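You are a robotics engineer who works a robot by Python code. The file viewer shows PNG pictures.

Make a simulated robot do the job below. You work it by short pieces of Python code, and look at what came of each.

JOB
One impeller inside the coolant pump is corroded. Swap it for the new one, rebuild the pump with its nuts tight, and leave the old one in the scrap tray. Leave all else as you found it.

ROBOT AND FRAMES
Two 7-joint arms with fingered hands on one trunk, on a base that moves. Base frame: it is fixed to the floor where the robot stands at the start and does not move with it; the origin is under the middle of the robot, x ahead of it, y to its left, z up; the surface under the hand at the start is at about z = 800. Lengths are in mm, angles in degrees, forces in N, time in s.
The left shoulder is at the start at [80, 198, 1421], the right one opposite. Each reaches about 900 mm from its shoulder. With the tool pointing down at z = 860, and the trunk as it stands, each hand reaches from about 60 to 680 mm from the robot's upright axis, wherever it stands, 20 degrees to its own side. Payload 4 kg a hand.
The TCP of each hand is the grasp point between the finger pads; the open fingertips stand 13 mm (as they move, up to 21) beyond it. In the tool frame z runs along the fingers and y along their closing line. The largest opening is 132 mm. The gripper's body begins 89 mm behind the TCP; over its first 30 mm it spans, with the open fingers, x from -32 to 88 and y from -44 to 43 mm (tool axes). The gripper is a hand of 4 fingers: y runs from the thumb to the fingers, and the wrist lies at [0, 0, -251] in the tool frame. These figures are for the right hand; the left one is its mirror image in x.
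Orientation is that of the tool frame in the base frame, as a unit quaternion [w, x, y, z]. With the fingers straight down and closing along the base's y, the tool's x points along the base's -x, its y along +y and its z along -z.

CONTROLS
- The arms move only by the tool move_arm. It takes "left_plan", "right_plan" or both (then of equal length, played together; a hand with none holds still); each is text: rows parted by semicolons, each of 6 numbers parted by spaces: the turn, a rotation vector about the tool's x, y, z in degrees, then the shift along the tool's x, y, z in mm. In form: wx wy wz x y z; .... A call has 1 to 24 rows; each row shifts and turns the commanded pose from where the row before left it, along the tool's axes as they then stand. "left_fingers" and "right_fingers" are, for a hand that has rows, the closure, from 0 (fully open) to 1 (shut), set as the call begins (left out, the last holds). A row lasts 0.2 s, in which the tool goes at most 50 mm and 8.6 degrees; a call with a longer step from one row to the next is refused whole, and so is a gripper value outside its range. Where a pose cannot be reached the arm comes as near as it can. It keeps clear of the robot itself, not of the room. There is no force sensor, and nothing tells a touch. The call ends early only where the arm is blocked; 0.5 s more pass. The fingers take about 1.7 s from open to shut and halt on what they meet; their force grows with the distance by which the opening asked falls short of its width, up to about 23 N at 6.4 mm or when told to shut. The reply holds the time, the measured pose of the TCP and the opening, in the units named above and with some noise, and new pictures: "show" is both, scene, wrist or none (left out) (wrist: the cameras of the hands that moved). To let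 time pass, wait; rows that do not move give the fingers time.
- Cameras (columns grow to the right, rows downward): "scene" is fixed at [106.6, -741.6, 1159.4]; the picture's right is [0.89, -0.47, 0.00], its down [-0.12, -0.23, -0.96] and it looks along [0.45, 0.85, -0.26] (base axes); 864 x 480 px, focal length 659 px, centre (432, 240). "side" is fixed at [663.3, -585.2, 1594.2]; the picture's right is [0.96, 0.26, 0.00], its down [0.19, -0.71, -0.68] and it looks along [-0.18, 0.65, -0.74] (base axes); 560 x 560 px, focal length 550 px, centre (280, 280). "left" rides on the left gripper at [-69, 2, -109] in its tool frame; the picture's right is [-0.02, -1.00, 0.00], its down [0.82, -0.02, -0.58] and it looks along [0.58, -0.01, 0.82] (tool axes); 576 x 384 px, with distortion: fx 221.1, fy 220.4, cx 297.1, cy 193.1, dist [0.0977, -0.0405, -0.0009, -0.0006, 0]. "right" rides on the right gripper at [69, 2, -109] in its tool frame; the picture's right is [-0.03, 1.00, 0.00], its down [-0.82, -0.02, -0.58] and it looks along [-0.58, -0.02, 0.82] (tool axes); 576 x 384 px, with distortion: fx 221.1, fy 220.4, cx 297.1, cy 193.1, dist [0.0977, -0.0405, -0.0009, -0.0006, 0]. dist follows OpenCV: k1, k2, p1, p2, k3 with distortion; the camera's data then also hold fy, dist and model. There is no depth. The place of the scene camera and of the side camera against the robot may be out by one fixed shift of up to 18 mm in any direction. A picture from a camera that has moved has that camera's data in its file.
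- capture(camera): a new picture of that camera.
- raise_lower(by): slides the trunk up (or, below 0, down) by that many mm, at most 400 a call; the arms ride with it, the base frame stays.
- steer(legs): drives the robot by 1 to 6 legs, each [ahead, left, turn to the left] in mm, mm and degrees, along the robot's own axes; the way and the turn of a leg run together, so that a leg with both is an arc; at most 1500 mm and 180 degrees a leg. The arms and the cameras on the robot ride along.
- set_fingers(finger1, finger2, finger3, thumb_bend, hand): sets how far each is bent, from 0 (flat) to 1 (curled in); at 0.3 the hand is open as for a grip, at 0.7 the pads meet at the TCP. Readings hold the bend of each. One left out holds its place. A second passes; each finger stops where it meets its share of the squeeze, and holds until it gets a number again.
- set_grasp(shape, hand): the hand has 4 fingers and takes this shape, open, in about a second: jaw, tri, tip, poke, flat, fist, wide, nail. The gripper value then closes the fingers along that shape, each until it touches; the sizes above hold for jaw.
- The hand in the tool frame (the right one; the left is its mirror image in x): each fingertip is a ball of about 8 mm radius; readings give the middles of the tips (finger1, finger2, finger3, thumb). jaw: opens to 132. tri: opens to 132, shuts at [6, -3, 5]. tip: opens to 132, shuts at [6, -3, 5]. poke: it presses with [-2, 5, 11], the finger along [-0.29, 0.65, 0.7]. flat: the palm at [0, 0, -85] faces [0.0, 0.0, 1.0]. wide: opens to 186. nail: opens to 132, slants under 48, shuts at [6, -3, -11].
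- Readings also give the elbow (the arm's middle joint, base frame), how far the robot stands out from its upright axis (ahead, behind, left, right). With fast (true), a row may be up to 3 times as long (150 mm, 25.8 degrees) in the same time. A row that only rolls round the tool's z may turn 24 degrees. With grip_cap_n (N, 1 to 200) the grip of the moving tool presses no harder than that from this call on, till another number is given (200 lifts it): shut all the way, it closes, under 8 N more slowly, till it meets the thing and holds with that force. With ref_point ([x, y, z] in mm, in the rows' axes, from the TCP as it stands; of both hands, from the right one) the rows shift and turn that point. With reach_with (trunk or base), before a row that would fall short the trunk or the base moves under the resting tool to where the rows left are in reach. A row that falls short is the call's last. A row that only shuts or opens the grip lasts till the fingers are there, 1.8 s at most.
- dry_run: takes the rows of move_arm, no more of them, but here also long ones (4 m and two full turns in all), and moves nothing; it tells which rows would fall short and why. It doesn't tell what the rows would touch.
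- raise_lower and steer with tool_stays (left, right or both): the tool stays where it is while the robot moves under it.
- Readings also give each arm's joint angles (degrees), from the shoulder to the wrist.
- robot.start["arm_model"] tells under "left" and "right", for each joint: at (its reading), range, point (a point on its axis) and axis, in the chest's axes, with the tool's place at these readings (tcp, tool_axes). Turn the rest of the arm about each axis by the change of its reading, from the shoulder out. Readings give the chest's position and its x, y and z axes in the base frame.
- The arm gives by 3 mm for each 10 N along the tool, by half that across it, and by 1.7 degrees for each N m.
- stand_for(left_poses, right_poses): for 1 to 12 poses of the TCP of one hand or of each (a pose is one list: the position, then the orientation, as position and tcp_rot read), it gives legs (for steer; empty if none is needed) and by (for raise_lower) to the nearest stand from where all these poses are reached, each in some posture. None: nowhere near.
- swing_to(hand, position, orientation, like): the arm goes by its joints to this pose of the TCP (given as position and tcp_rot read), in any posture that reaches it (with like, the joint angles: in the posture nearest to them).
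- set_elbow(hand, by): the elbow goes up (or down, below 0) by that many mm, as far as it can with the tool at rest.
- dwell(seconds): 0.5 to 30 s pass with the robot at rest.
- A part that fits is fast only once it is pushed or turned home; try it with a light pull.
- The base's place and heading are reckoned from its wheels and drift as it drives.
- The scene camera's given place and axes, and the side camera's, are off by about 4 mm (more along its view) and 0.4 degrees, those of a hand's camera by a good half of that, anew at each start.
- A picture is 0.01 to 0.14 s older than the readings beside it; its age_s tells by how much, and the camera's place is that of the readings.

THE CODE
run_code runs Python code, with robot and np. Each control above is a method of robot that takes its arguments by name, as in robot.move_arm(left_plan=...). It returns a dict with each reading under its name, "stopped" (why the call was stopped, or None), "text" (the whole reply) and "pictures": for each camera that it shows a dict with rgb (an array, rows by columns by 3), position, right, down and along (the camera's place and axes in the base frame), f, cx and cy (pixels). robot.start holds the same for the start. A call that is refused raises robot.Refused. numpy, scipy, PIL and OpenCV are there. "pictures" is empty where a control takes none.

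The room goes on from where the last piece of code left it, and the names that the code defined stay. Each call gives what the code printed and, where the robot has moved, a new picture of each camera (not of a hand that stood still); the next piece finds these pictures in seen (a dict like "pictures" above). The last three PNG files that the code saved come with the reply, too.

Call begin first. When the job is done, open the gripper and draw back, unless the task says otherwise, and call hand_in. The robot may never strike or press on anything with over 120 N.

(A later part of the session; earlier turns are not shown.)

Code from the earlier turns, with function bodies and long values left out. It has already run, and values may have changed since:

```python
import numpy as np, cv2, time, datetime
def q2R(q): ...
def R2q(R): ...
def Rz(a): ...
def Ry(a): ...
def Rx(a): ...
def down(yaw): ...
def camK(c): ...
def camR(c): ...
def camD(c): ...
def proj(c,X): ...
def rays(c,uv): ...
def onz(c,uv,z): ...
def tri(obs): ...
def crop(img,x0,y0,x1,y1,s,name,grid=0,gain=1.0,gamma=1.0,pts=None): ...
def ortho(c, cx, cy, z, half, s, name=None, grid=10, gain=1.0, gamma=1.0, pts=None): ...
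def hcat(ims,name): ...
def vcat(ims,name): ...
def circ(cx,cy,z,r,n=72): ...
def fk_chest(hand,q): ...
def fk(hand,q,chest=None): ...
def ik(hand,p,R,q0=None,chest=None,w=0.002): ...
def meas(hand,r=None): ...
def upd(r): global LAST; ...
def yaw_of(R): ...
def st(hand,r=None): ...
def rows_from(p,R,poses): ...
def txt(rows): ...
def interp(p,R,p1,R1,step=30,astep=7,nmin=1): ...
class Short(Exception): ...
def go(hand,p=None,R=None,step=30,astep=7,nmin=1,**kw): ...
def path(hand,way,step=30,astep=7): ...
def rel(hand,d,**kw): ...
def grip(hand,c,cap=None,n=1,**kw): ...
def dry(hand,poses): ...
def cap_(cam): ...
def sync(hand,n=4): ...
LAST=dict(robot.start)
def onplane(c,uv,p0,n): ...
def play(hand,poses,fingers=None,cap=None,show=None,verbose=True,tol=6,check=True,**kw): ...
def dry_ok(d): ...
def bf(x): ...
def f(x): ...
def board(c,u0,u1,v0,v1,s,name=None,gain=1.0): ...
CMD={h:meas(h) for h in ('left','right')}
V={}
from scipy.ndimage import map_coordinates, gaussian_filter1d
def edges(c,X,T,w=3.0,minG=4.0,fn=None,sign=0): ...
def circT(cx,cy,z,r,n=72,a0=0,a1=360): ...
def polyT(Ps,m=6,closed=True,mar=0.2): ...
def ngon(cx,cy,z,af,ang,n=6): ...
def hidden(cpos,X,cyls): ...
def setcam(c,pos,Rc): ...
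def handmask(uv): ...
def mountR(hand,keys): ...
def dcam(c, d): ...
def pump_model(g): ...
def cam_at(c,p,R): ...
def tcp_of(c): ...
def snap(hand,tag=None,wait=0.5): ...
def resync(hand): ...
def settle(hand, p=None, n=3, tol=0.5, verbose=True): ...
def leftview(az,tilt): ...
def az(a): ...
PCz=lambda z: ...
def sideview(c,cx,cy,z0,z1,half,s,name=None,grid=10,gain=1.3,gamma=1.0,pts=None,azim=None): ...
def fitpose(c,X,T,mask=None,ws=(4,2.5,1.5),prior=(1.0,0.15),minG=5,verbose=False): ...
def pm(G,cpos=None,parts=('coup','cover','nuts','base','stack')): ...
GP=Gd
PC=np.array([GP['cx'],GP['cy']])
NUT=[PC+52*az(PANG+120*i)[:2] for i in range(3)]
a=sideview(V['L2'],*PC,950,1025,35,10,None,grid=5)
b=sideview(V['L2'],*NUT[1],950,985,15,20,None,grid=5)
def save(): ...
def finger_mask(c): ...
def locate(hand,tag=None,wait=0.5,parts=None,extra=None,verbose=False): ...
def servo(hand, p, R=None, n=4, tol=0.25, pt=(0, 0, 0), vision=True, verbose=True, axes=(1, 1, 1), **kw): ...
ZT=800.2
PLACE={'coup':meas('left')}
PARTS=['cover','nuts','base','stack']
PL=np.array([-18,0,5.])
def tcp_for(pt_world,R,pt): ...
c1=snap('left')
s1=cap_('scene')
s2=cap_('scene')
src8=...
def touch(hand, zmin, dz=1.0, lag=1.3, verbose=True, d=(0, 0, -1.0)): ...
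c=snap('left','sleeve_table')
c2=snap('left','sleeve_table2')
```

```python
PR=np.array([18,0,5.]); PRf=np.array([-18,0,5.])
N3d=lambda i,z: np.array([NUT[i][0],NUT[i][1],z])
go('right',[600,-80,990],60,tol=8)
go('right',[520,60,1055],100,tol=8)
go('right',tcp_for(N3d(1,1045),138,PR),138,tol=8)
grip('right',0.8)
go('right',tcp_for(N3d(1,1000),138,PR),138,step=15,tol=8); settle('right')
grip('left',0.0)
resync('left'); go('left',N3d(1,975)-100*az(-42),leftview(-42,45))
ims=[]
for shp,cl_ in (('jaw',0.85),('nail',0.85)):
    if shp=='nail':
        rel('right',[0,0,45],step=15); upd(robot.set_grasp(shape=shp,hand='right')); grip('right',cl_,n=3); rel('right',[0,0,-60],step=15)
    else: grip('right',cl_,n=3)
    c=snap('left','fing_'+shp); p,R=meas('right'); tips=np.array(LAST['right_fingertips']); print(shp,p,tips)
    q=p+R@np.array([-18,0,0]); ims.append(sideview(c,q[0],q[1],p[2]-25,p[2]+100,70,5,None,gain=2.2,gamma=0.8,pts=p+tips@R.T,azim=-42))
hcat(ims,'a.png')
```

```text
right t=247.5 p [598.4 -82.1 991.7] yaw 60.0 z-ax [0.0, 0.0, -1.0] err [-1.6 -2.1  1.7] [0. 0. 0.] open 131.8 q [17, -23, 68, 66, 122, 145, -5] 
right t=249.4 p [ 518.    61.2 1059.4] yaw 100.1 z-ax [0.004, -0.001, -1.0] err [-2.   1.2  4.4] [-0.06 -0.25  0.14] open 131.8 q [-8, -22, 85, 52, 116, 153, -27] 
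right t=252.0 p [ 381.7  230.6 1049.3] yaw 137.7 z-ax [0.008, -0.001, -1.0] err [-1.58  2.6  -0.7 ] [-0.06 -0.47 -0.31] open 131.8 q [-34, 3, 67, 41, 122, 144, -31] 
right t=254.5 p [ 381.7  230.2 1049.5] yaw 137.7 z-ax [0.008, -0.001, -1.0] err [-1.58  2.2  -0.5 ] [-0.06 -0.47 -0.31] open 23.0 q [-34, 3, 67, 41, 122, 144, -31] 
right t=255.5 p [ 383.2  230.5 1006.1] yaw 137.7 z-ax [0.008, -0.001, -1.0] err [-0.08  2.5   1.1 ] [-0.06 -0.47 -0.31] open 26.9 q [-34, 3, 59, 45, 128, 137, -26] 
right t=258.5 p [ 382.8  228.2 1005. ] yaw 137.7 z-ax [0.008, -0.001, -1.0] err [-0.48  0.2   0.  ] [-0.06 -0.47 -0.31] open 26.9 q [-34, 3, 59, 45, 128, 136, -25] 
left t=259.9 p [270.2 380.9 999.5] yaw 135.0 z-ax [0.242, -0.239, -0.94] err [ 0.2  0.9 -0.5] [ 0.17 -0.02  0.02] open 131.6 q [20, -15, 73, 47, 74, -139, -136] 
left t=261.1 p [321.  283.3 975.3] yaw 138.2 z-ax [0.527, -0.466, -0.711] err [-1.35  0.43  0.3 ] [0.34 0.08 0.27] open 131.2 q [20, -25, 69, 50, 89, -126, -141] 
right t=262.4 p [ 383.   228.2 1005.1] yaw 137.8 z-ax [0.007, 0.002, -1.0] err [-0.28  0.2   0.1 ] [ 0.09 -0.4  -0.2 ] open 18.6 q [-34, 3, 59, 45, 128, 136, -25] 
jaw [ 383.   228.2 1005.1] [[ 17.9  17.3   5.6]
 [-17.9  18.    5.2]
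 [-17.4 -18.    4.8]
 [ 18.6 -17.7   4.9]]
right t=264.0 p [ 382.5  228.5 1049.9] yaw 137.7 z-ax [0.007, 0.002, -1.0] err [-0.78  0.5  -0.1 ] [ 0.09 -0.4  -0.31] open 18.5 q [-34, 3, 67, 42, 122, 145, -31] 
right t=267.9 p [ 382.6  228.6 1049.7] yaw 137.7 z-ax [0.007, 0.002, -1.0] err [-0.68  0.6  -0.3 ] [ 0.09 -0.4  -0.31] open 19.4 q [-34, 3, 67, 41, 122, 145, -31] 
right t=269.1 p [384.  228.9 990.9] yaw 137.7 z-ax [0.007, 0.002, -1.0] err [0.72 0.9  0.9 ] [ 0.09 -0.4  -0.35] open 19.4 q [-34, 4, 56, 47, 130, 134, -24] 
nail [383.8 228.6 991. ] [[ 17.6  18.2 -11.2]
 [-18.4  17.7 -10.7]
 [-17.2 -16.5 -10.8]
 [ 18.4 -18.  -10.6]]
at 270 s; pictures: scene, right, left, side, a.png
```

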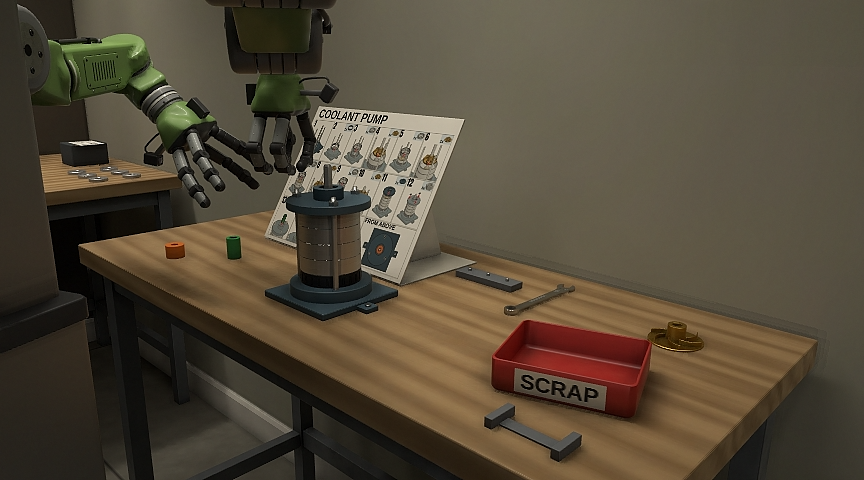

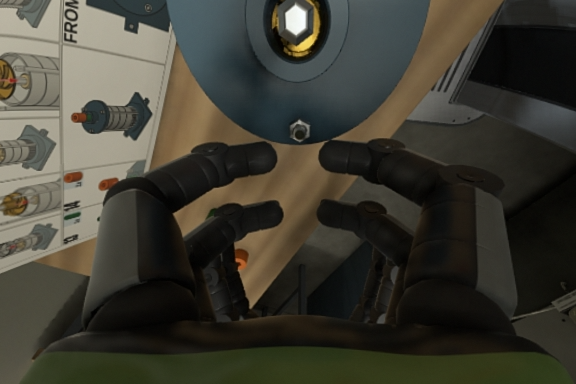

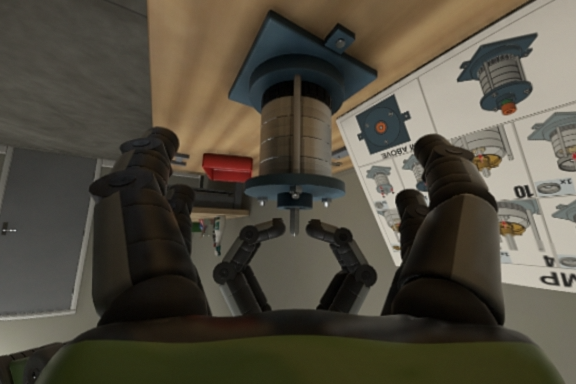

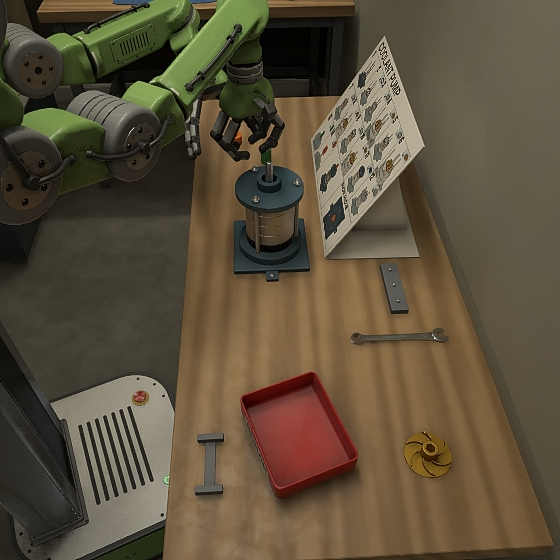

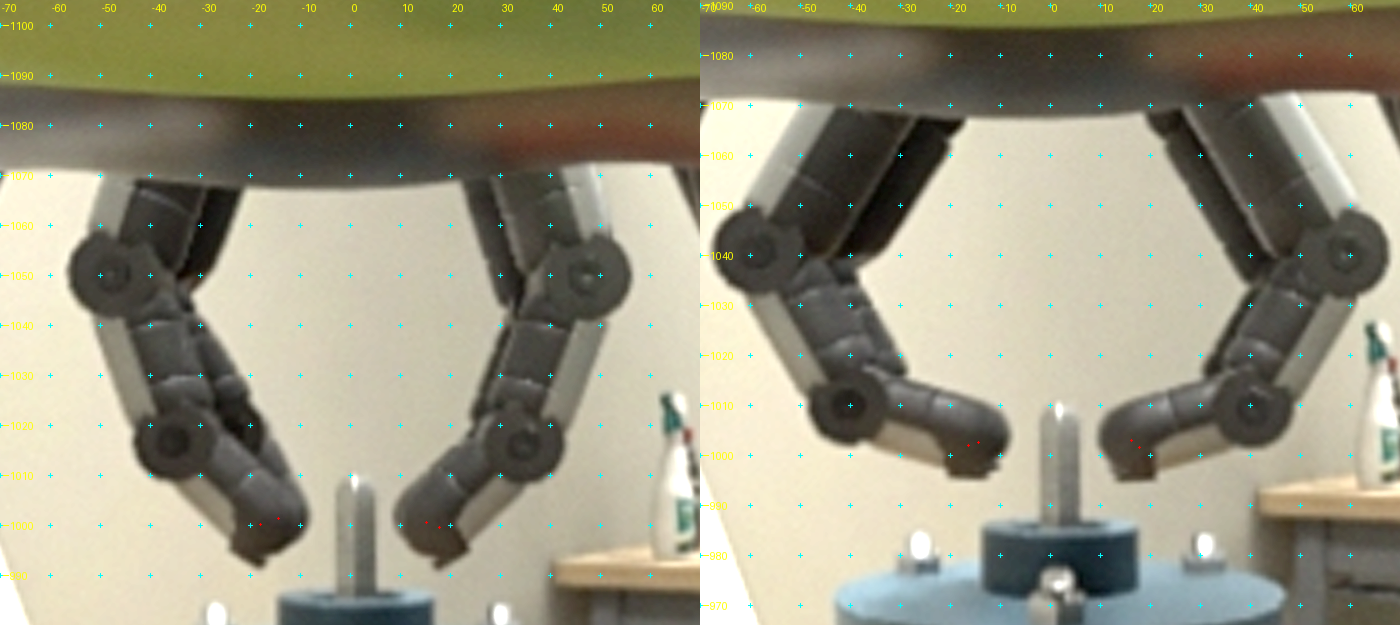

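```python
SH=[(*PC,8,950,1009)]
PN=np.array([18,0,-11.])
grip('right',0.8,n=3)
c=servo('right',N3d(1,980),138,pt=PN,tol=0.35,extra=SH)
go('right',tcp_for(N3d(1,967),138,PN),step=5)
c=servo('right',N3d(1,967),138,pt=PN,tol=0.35,extra=SH)
hit,e=touch('right',948.5)
c=locate('right',extra=SH,verbose=True); print(c['true'][0]+c['true'][1]@PN, NUT[1])
cl=locate('left',verbose=True,extra=SH)
X,T,vis,tg=pm(GP,c['position'],PARTS)
a=crop(c,200,40,400,240,3.5,None,gain=1.8,pts=proj(c,X[vis])); b=sideview(cl,*NUT[1],940,1000,35,10,None,gain=2,grid=5)
hcat([a,b],'a.png')
```

```text
right t=270.6 p [383.9 228.6 990.9] yaw 137.8 z-ax [0.009, 0.001, -1.0] err [0.62 0.6  0.9 ] [ 0.05 -0.51 -0.2 ] open 24.8 q [-34, 4, 56, 47, 130, 134, -24] 
  servo 0 [  0.1   -0.28 -22.2 ] [0.07 0.56 0.2 ]
  servo 1 [-0.44  0.63  0.42] [-0.13 -0.32 -0.15]
  servo 2 [ 0.52 -0.53 -0.42] [-0.18 -0.28 -0.19]
  servo 3 [0.4  0.25 0.32] [-0.2  -0.29 -0.15]
  servo 4 [-0.25  0.26 -0.06] [-0.18 -0.25 -0.18]
right t=276.2 p [384.4 228.1 955.5] yaw 138.2 z-ax [-0.007, 0.003, -1.0] err [ 1.12  0.1  -0.5 ] [0.16 0.43 0.16] open 24.8 q [-34, 5, 49, 48, 135, 128, -20] 
  servo 0 [-0.41  0.31  0.66] [-0.15 -0.52 -0.17]
  servo 1 [-0.12 -0.36  0.36] [ 0.28 -0.17 -0.21]
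  servo 2 [0.98 0.16 0.27] [ 0.14  0.12 -0.19]
  servo 3 [ 0.2  -0.03 -0.64] [ 0.15  0.14 -0.18]
touch [(955.6, 955.9), (954.6, 956.0), (953.6, 955.5), (952.6, 955.7), (951.6, 955.4)]
fitpose [ 0.05  0.24  1.86  0.08 -0.18 -0.1 ] n 61 med 0.16
[397.59 215.86 965.04] [396.66 215.95]
fitpose [ 0.12 -1.29  0.01  0.05 -0.03  0.13] n 169 med 0.32
at 284 s; pictures: scene, right, side, a.png
```

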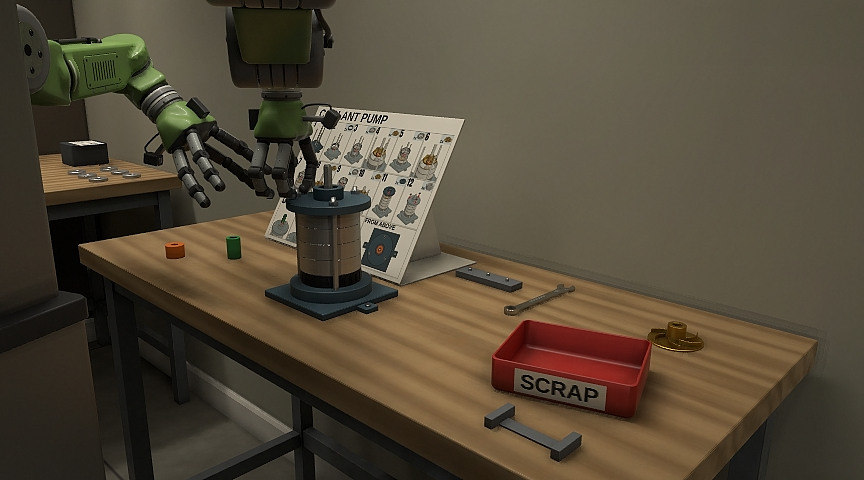

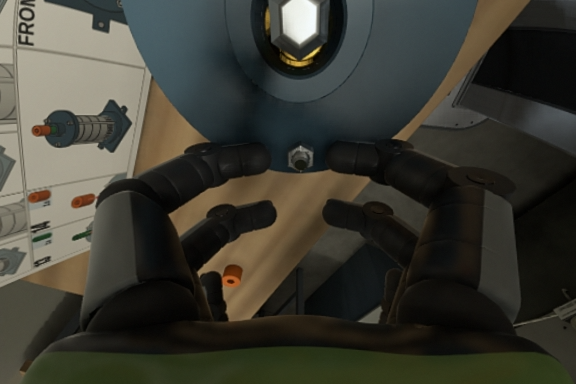

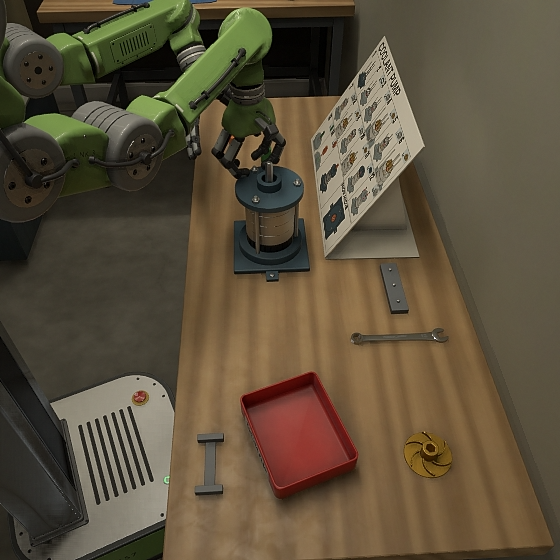

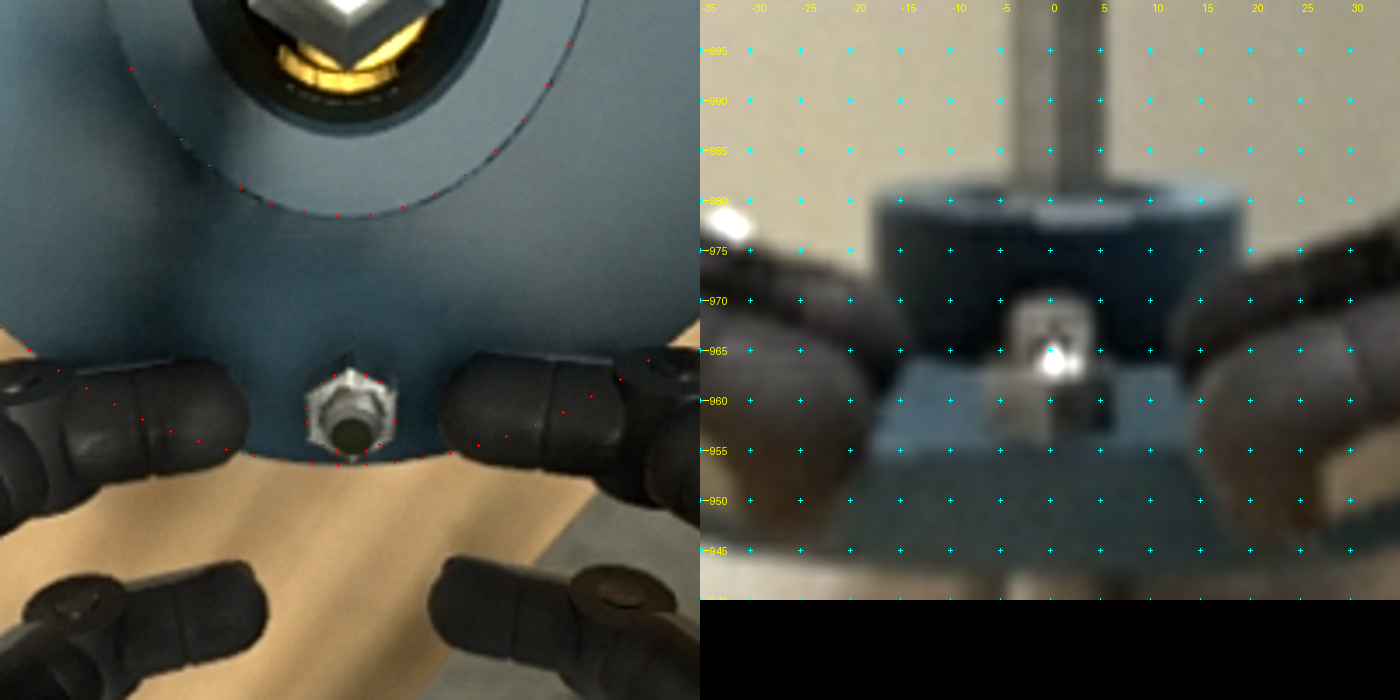

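```python
rel('right',[0,0,3.3],verbose=False)
r=grip('right',1.0,cap=12,n=5); print(r['right_fingertips'],r['right_bend'])
c0=snap('right'); l0=snap('left')
def arc(hand,pt,dyaw,dz=0,astep=7.5,center=None):
    p,R=CMD[hand]; c=p+R@np.array(pt) if center is None else np.array(center); n=int(np.ceil(abs(dyaw)/astep-1e-9)); out=[]
    for i in range(1,n+1):
        Q=Rz(dyaw*i/n); out.append((c+Q@(p-c)+np.array([0,0,dz*i/n]),Q@R))
    return out
play('right',arc('right',PN,30,astep=4)); print(LAST['right_fingertips'])
c1=snap('right'); l1=snap('left')
grip('right',0.8,n=2)
c2=snap('right'); l2=snap('left')
vcat([hcat([ortho(c,*NUT[1],963.4,25,9,grid=0,gain=1.8) for c in (c0,c1,c2)],None),hcat([sideview(c,*NUT[1],945,990,25,9,None,gain=2,grid=5) for c in (l0,l1,l2)],None)],'a.png')
```

```text
right t=286.2 p [383.9 227.5 956.6] yaw 138.2 z-ax [0.005, 0.002, -1.0] err [ 0.81 -0.52  1.66] [ 0.13 -0.3   0.16] open 3.4 q [-34, 4, 50, 48, 134, 127, -20] 
[[18.3, 12.0, -11.5], [-18.2, 4.8, -10.9], [-17.6, -5.8, -11.8], [18.8, -10.7, -11.3]] [0.73, 0.76, 0.76, 0.58]
right t=289.1 p [379.5 220.4 955.9] yaw 167.7 z-ax [0.006, -0.003, -1.0] err [0.64 0.68 0.96] [-0.15 -0.33 -0.29] open 2.3 q [-34, 1, 55, 45, 135, 126, -48] 
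[[18.3, 12.0, -11.5], [-18.2, 4.8, -10.9], [-18.0, -6.7, -10.5], [18.8, -10.7, -11.3]]
right t=292.0 p [379.4 219.7 955.2] yaw 168.3 z-ax [0.008, -0.001, -1.0] err [ 0.54 -0.02  0.26] [-0.05 -0.46  0.29] open 27.1 q [-34, 1, 55, 46, 136, 125, -48]
at 293 s; pictures: scene, right, side, a.png
```

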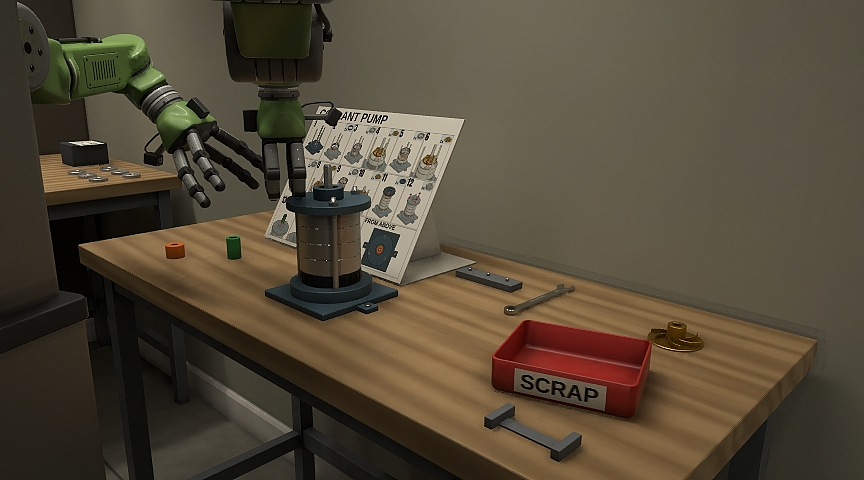

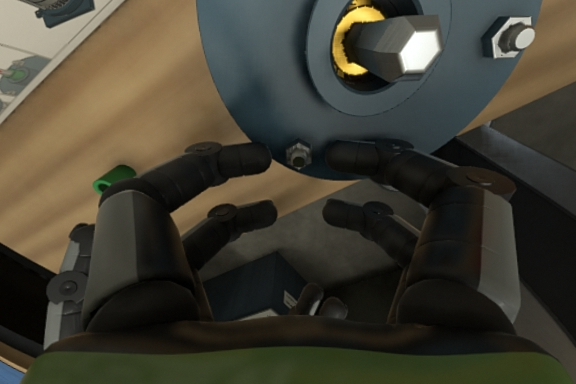

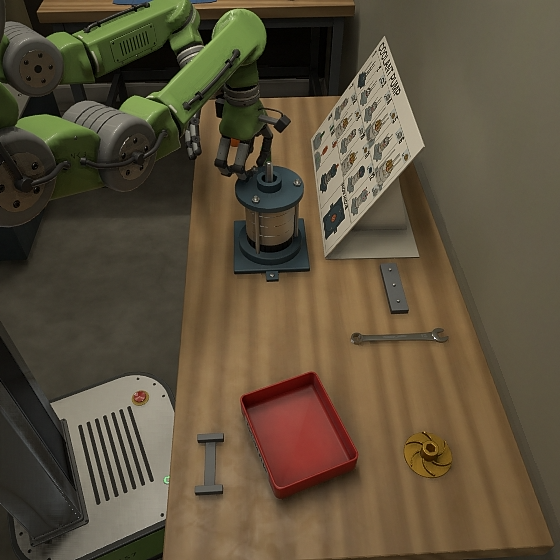

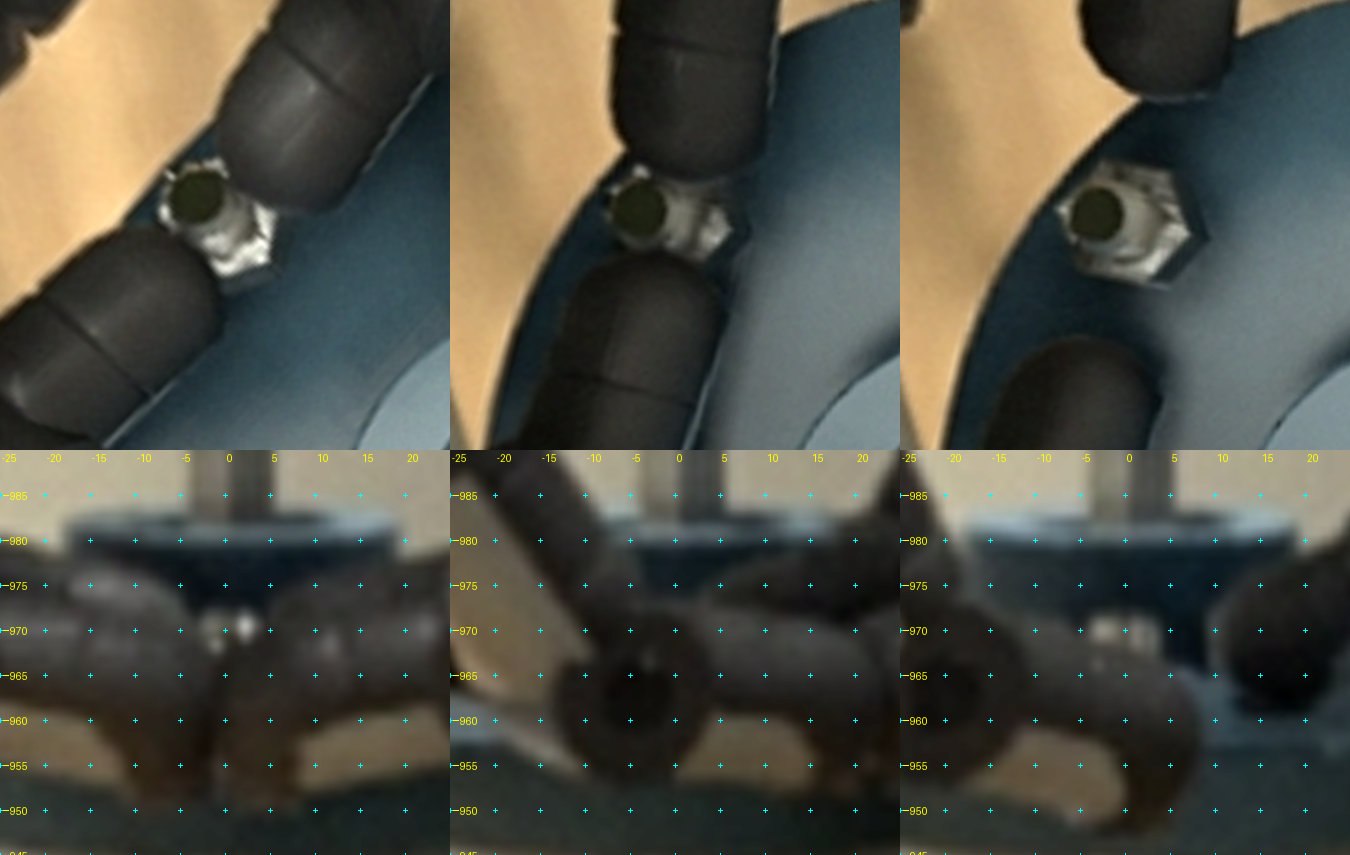

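```python
src9=r'''
def arc(hand,pt,dyaw,dz=0,astep=7.5,start=None,dp=(0,0,0)):
    p,R=start or CMD[hand]; c=p+R@np.array(pt); n=max(1,int(np.ceil(abs(dyaw)/astep-1e-9))); out=[]
    for i in range(1,n+1):
        Q=Rz(dyaw*i/n); out.append((c+Q@(p-c)+(np.array([0,0,dz])+np.array(dp))*i/n,Q@R))
    return out
def wrap(a,m=360): return (a+m/2)%m-m/2
def hexfit(c,cx,cy,z,af=12.6,rng=1.5):
    # angle of the corners (mod 60) of a hexagon's top, by edge strength
    img=c['rgb'].astype(float).mean(2); best=[]
    for dx in np.arange(-rng,rng+.01,.5):
      for dy in np.arange(-rng,rng+.01,.5):
        for a in range(0,60,3):
            X,T=polyT(ngon(cx+dx,cy+dy,z,af,a),4,mar=.12); Nn=np.stack([T[:,1],-T[:,0],0*T[:,0]],1)
            u1=proj(c,X-Nn*.6); u2=proj(c,X+Nn*.6)
            d=map_coordinates(img,[u1[:,1],u1[:,0]],order=1)-map_coordinates(img,[u2[:,1],u2[:,0]],order=1)
            best.append((np.mean(np.sign(d)*np.sqrt(np.abs(d))),a,dx,dy))
    best.sort(reverse=True); return best[0]
def pinch_pos(hand,pt):
    p,R=meas(hand); return p+R@np.array(pt)
def swing_back(hand,pt,target,yaw,openc=0.8,wait=2):
    # open, and roll about the pinch to yaw, taking out the measured offset
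    p,R=CMD[hand]; dy=wrap(yaw-yaw_of(R)); dp=np.array(target)-(p+R@np.array(pt))
    ps=[CMD[hand]]*wait+arc(hand,pt,dy,astep=8.4,dp=dp)
    play(hand,ps,fingers=openc,verbose=False,check=False)
    e=np.array(target)-pinch_pos(hand,pt)
    if np.abs(e).max()>0.8:
        upd(robot.dwell(seconds=0.5)); e=np.array(target)-pinch_pos(hand,pt)
        if np.abs(e).max()>0.8:
            rel(hand,e,verbose=False); CMD[hand]=(CMD[hand][0]-e,CMD[hand][1])
    return np.array(target)-pinch_pos(hand,pt)
def stroke(hand,pt,dyaw,dz=0,cap=10,wait=5):
    ps=[CMD[hand]]*wait+arc(hand,pt,dyaw,dz)
    play(hand,ps,fingers=1.0,cap=cap,verbose=False,check=False)
    tp=np.array(LAST[hand+'_fingertips']); return tp
'''
open('mot6.py','w').write(src9); exec(src9)
print(hexfit(c2,*NUT[1],963.5))
t0=time.time(); turned={0:0,1:30,2:0}
for k in range(8):
    e=swing_back('right',PN,N3d(1,967.3),138-45)
    c=snap('right',wait=0); h=hexfit(c,*NUT[1],963.5+turned[1]/360*1.25)
    tp=stroke('right',PN,90,0.3); turned[1]+=90
    print(k,e,np.round(h,1),tp[[0,3]].ravel(),pinch_pos('right',PN)-N3d(1,967.6))
swing_back('right',PN,N3d(1,968),138,openc=0.7)
c=snap('right'); cl=locate('left',extra=SH)
hcat([ortho(c,*NUT[1],966,18,15,grid=0,gain=1.8),sideview(cl,*NUT[1],950,986,18,15,None,gain=2,grid=2)],'a.png'); print(time.time()-t0)
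```

```text
(np.float64(5.172760851405038), 48, np.float64(-0.5), np.float64(0.5))
0 [0.21 0.37 0.3 ] [ 5.3 45.   0.  -0.5] [ 18.   11.7 -10.5  17.8 -11.7 -10.6] [-1.11  0.19  1.24]
1 [-1.29  0.84 -0.38] [5.  6.  0.  0.5] [ 18.   12.9  -9.6  19.2 -11.   -9.8] [1.84 0.37 2.31]
2 [-0.96  0.61  0.67] [ 5.5 24.   1.   0. ] [ 18.5  10.7 -10.6  19.7 -11.4 -11.3] [ 0.26  0.77 -0.53]
3 [ 0.3  -1.02  1.62] [4.6 0.  0.  0. ] [ 17.3  11.6 -10.8  18.7 -12.5 -11.5] [-1.06 -0.01 -0.19]
4 [-0.78  1.29 -0.78] [ 5.2  6.  -0.5 -0.5] [ 18.2  12.4 -10.8  17.8 -11.2 -10.3] [2.52 2.49 2.24]
5 [-1.94  0.96 -1.4 ] [ 5.3  3.   1.  -1. ] [ 19.   13.8 -10.6  18.2 -12.5 -11. ] [ 0.25 -0.15  2.21]
6 [-1.91  0.71 -0.93] [ 5.2 30.   1.5 -0.5] [ 18.3  11.8 -11.3  17.5 -10.7 -11.3] [ 0.31 -0.93  1.9 ]
7 [ 0.47 -0.87  1.  ] [4.4 3.  0.  0.5] [ 18.2  11.4 -11.9  18.2 -11.6 -10.7] [-0.75 -0.17 -0.19]
194.66903519630432
at 375 s; pictures: scene, right, side, a.png
```

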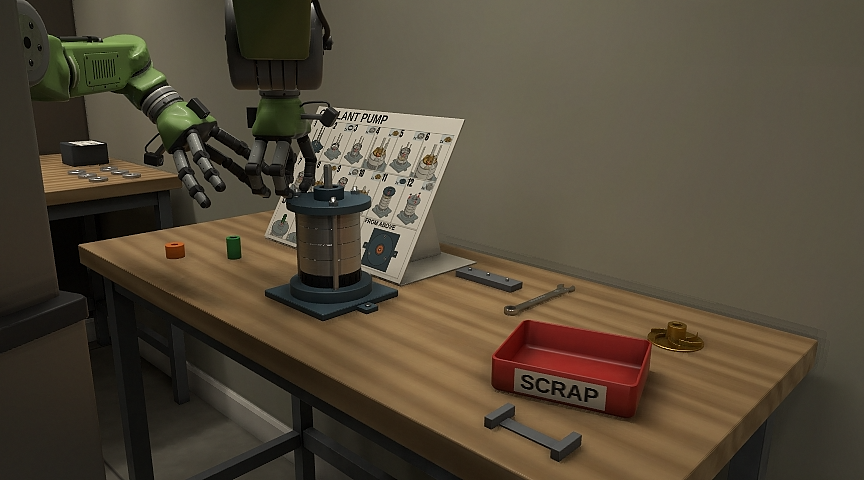

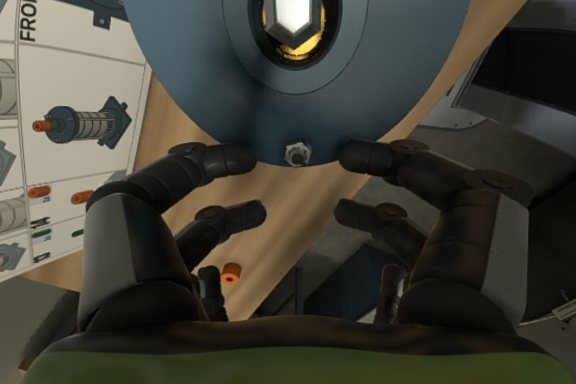

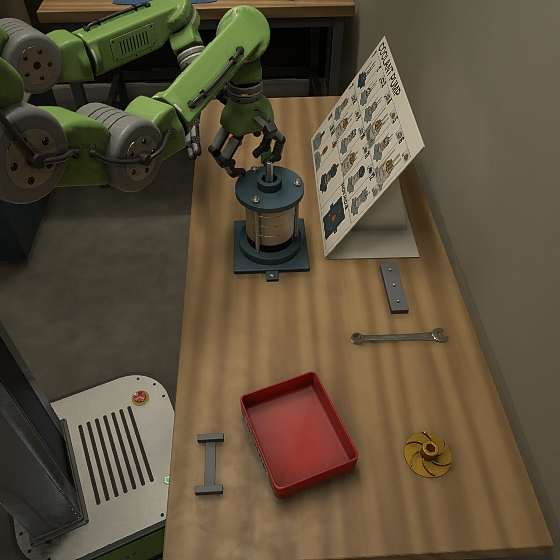

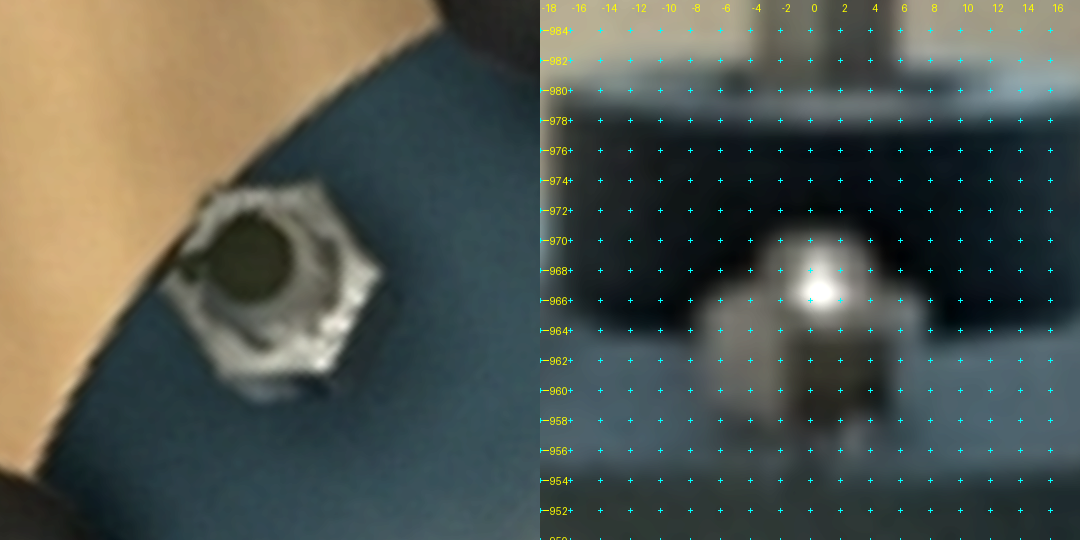

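```python
def nutlook(i,z,name='a.png',hand='right'):
    c=snap(hand); cl=locate('left' if hand=='right' else 'right',extra=SH,wait=0)
    hcat([ortho(c,*NUT[i],z,18,15,grid=0,gain=1.8),sideview(cl,*NUT[i],950,986,18,15,None,gain=2,grid=2)],name); return c,cl
t0=time.time()
for k in range(12):
    zt=965.5+0.28*k
    e=swing_back('right',PN,N3d(1,966.8),138-45)
    c=snap('right',wait=0); h=hexfit(c,*NUT[1],zt,rng=1.0)
    tp=stroke('right',PN,90,0.3)
    print(k,e,np.round(h,1),tp[[0,3]].ravel(),pinch_pos('right',PN)-N3d(1,967.1))
swing_back('right',PN,N3d(1,968),138,openc=0.7)
nutlook(1,969); print(time.time()-t0)
```

```text
0 [ 0.17  0.33 -0.7 ] [ 3.9 51.  -0.5  0.5] [ 18.4  10.6 -11.8  17.4 -11.4 -11.2] [ 1.16 -0.8  -0.23]
1 [-0.63  1.93 -0.3 ] [ 5.  3.  0. -1.] [ 17.9  11.2 -11.5  18.7 -11.1 -10.9] [ 3.27  1.04 -0.33]
2 [ 0.17 -0.51  1.65] [ 4.7 30.   0.   0. ] [ 18.2   9.5 -12.5  19.1  -8.3 -12.7] [-0.37  0.39 -2.24]
3 [ 0.79 -0.79  0.77] [ 4.4 57.  -0.5  1. ] [ 17.7  10.2 -12.1  18.   -9.1 -10.9] [ 0.24  0.47 -0.69]
4 [-0.59 -0.29 -0.23] [ 3.5 57.   0.   0.5] [ 18.3  12.7 -11.8  17.9  -8.5 -10.8] [ 1.35  0.5  -1.23]
5 [ 0.73 -1.13  1.32] [ 4.1  0.  -0.5  0. ] [ 17.9  11.8 -10.5  18.5 -11.5 -10.6] [-0.03  0.39  0.27]
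6 [ 0.04  0.54 -0.68] [ 4.1  0.  -0.5  0. ] [ 18.1  12.9 -10.   19.6 -12.  -10.9] [0.68 1.27 0.83]
7 [ 0.2  -0.04 -0.45] [3.6 0.  0.5 0.5] [ 18.   10.7 -11.4  18.6 -12.9 -10.1] [-0.88 -1.08  0.44]
8 [-0.45  0.69 -1.35] [ 4.5  0.   0.5 -1. ] [ 17.3  12.  -12.2  19.3 -11.9 -11.4] [-0.04 -0.67 -0.23]
9 [-0.43 -0.25 -0.08] [ 3.6 57.  -0.5 -0.5] [ 17.   11.4 -11.2  17.7 -11.8 -10.8] [0.61 0.02 0.54]
10 [-0.81  0.38 -0.68] [4.6 6.  1.  0. ] [ 17.9  12.7 -11.1  18.2 -13.  -11.2] [ 1.1  -0.29 -0.82]
11 [0.45 0.72 1.2 ] [3.9 3.  0.5 0. ] [ 17.9   9.9 -10.9  19.8 -11.5 -11.4] [ 0.08 -0.34  0.84]
324.2538375854492
at 492 s; pictures: scene, side, a.png
```

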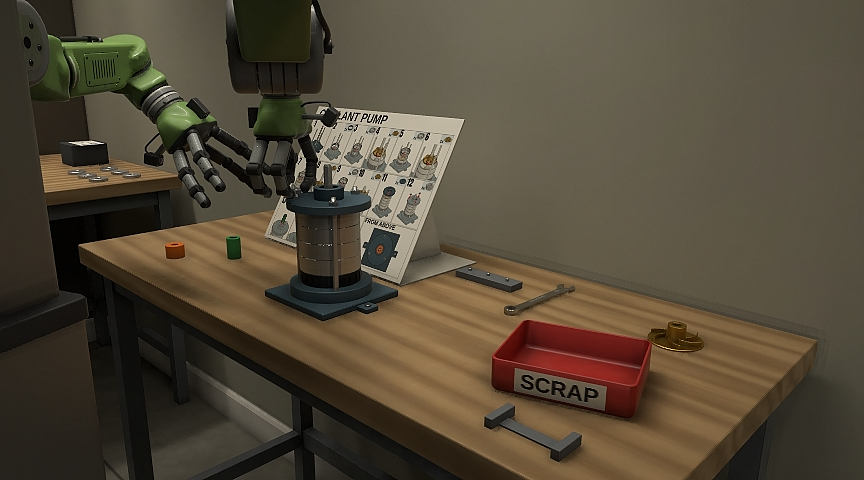

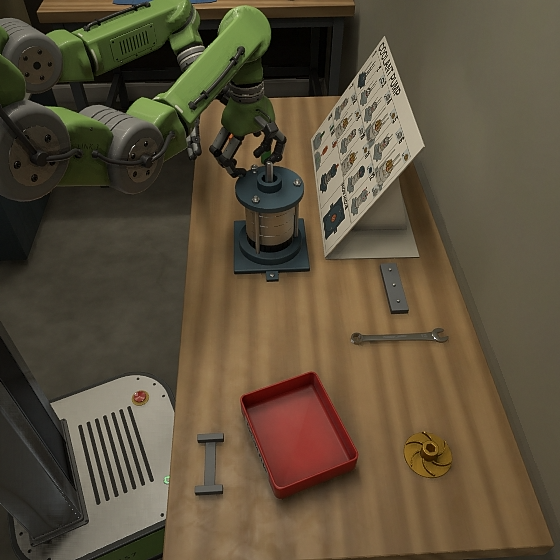

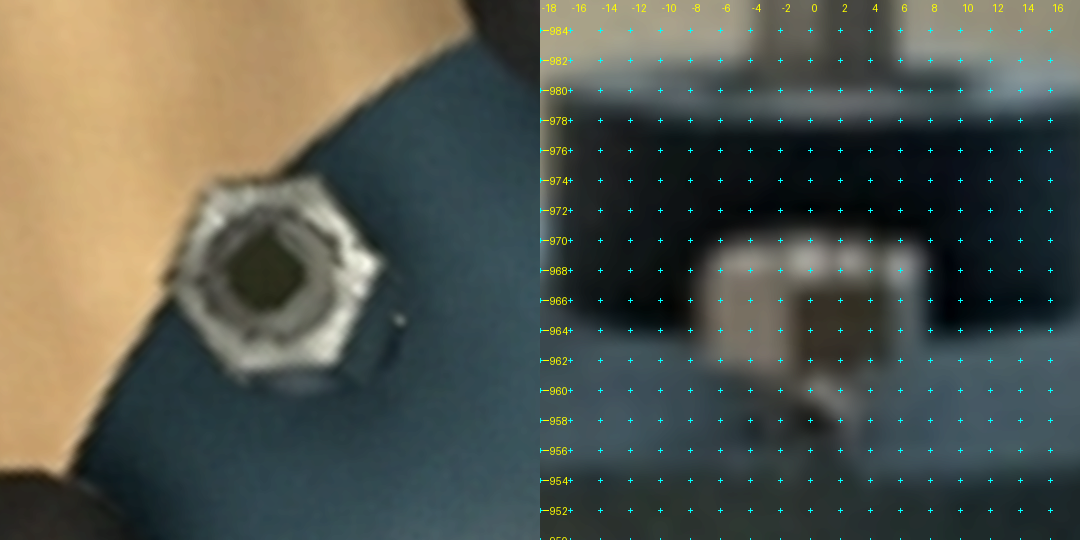

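```python
rel('right',[0,0,45],step=15); upd(robot.set_grasp(shape='jaw',hand='right')); grip('right',0.8,n=3)
go('right',tcp_for(N3d(1,975),138,PR),138,step=10)
c=servo('right',N3d(1,967),138,pt=PR,tol=0.5,vision=False)
c=locate('right',extra=SH,verbose=True); print(c['true'][0]+c['true'][1]@PR, pinch_pos('right',PR))
cl=locate('left',extra=SH,verbose=True)
p,R=meas('right'); tips=np.array(LAST['right_fingertips']); W=p+tips@R.T; q=p+R@np.array([-18,0,0])
hcat([sideview(cl,*NUT[1],945,1000,35,10,None,gain=2,grid=5,pts=W[[0,3]]),sideview(cl,q[0],q[1],945,1000,35,10,None,gain=2,grid=5,pts=W[[1,2]])],'a.png')
```

```text
right t=493.5 p [ 383.7  227.5 1000.2] yaw 138.4 z-ax [0.006, -0.002, -1.0] err [ 0.42 -0.5  -1.8 ] [-0.12 -0.32  0.42] open 39.5 q [-34, 8, 43, 59, 124, 142, -30] 
right t=497.1 p [ 384.5  228.9 1001.8] yaw 138.4 z-ax [0.003, -0.003, -1.0] err [ 1.22  0.9  -0.2 ] [-0.19 -0.17  0.42] open 25.4 q [-34, 8, 43, 58, 124, 142, -30] 
right t=498.1 p [383.5 229.  979.2] yaw 138.4 z-ax [0.003, -0.003, -1.0] err [ 0.22  1.   -0.8 ] [-0.19 -0.17  0.42] open 26.2 q [-34, 9, 40, 59, 127, 138, -27] 
  servo 0 [-0.22 -0.98 -7.28] [ 0.19  0.17 -0.42]
  servo 1 [0.61 2.02 0.04] [-0.32  0.12  0.2 ]
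  servo 2 [-1.96 -1.96 -0.16] [-0.32  0.12  0.31]
  servo 3 [-0.08  0.7  -0.41] [-0.47  0.06  0.2 ]
  servo 4 [ 0.55 -0.32  0.14] [ 0.26  0.02 -0.16]
fitpose [ 0.52  0.88  0.4   0.1  -0.04  0.04] n 60 med 0.34
[395.26 216.46 966.96] [396.11 216.27 966.86]
fitpose [ 0.52 -0.58  0.11 -0.05  0.01  0.11] n 177 med 0.29
at 504 s; pictures: scene, right, side, a.png
```

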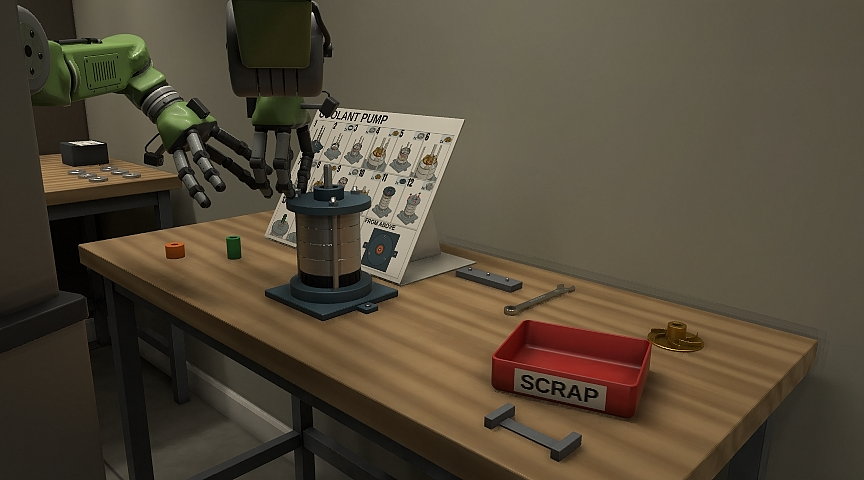

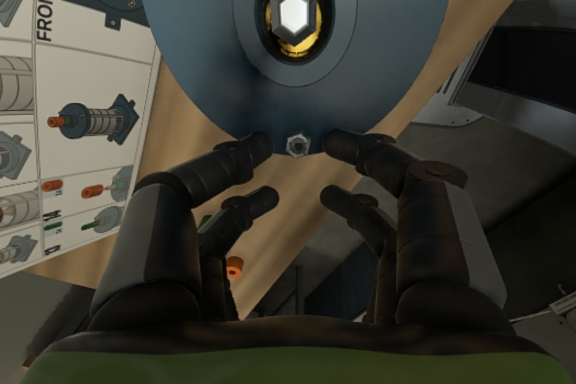

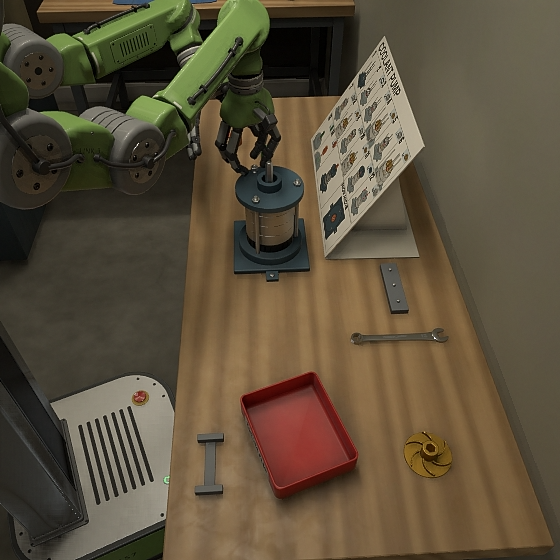

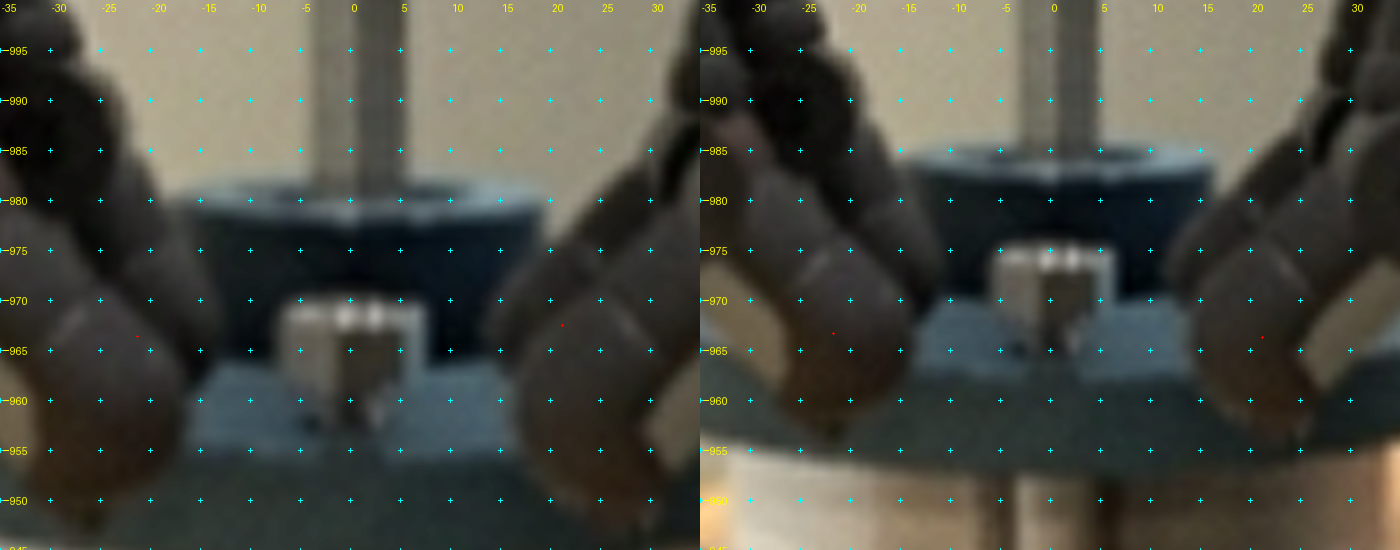

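```python
def lift_test(hand,d=3.5):
    z0=meas(hand)[0][2]; t0=np.array(LAST[hand+'_fingertips'])[:,2]
    rel(hand,[0,0,d],nmin=2,verbose=False); z1=meas(hand)[0][2]; t1=np.array(LAST[hand+'_fingertips'])[:,2]
    return z1-z0,t1-t0
zc=965.5; ims=[]; ims2=[]
for k in range(5):
    e=swing_back('right',PR,N3d(1,max(967.2,zc+0.5)),138-51)
    tp=stroke('right',PR,102,0.42); zc+=0.42
    c0=snap('right',wait=0.5)
    dz,dt=lift_test('right'); c=snap('right',wait=0); cl=snap('left',wait=0)
    print(k,e,tp[[0,3]].ravel(),'lift',round(dz,1),dt)
    ims.append(vcat([crop(c0,265,115,335,175,4,None,gain=1.8),crop(c,265,115,335,175,4,None,gain=1.8),sideview(cl,*NUT[1],950,990,20,7,None,gain=2,grid=5)],None))
    rel('right',[0,0,-3.5],nmin=2,verbose=False)
hcat(ims,'a.png')
```

```text
0 [0.43 0.7  0.35] [18.1  9.6  4.1 18.1 -6.6  4.8] lift 3.7 [0. 0. 0. 0.]
1 [-0.28 -0.73 -0.23] [ 17.7  12.7   5.   18.3 -10.6   4.8] lift 3.2 [0. 0. 0. 0.]
2 [ 0.45  1.06 -0.  ] [18.1 11.7  4.1 17.9 -8.5  3.8] lift 3.5 [0. 0. 0. 0.]
right t=549.1 p [385.6 212.  971.6] yaw -171.1 z-ax [0.012, -0.001, -1.0] err [ 6.72 -1.14 -1.08] [-0.06 -0.69 -0.05] open 0.0 q [-34, 3, 46, 58, 129, 135, -76] 
time: 549.1
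left_position: [322.7, 282.4, 973.8]
left_tcp_rot: [0.135, 0.863, -0.33, 0.357]
left_opening: 131.2
left_shape: jaw
left_bend: [0.3, 0.29, 0.3, 0.3]
left_fingertips: [[-18.3, 74.0, 5.7], [18.7, 73.6, 7.0], [17.6, -74.2, 6.8], [-18.4, -73.9, 4.6]]
left_joint angles: [19.9, -23.5, 64.9, 52.7, 89.1, -125.7, -141.1]
left_elbow: [33.2, 134.0, 1168.4]
right_position: [385.6, 212.0, 971.6]
right_tcp_rot: [0.001, 0.997, 0.078, 0.006]
right_opening: 0.0
right_shape: jaw
right_bend: [0.7, 0.71, 0.73, 0.7]
right_fingertips: [[18.0, 9.0, 4.4], [-18.2, 4.7, 4.5], [-17.7, -1.8, 4.0], [22.0, 2.7, 2.1]]
right_joint angles: [-33.9, 2.9, 46.0, 57.5, 128.8, 135.0, -76.0]
right_elbow: [292.1, -78.8, 1172.5]
right joints allow a turn about the tool's z of: [260.0, -100.0]
trunk travel left (down, up): [-831.0, 9.0]
robot x, y, heading: [60.7, -133.5, 39.4]
stands out: [554.0, 275.0, 381.0, 294.0]
chest position: [65.6, -128.3, 1423.7]
chest axes: [[0.77, 0.6381, -0.0034], [-0.6381, 0.77, 0.0014], [0.0035, 0.0011, 1.0]]
Traceback (most recent call last):
  File "code41", line 9, in <module>
    tp=stroke('right',PR,102,0.42); zc+=0.42
Short: None
at 549 s; pictures: scene, right, side
```

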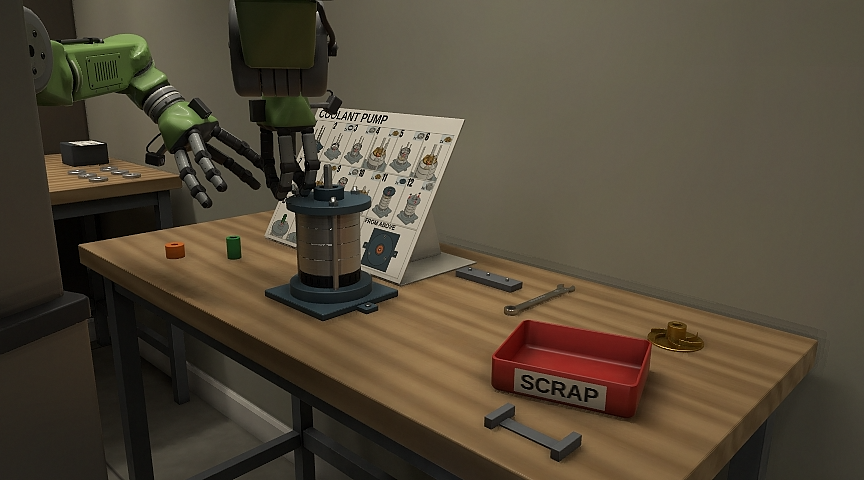

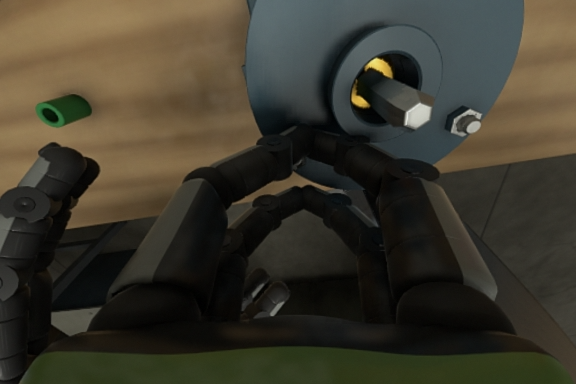

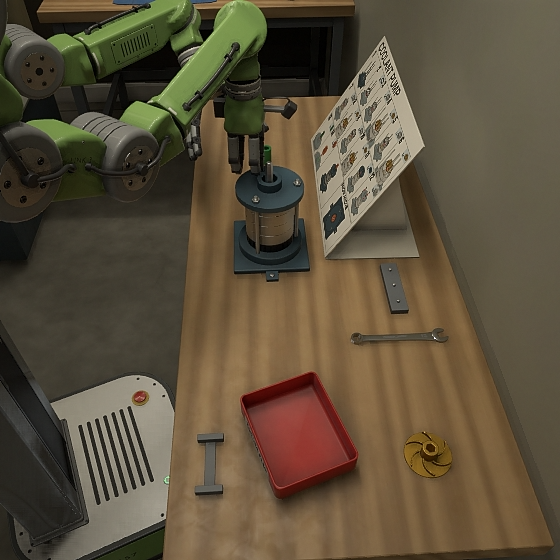

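```python
hcat(ims,'a.png')
c=snap('right',wait=0); cl=snap('left',wait=0)
hcat([crop(c,240,90,360,210,5,None,gain=2.2),sideview(cl,*NUT[1],940,1000,35,10,None,gain=2.2,grid=5)],'b.png')
```

```text
at 549 s; pictures: a.png, b.png
```

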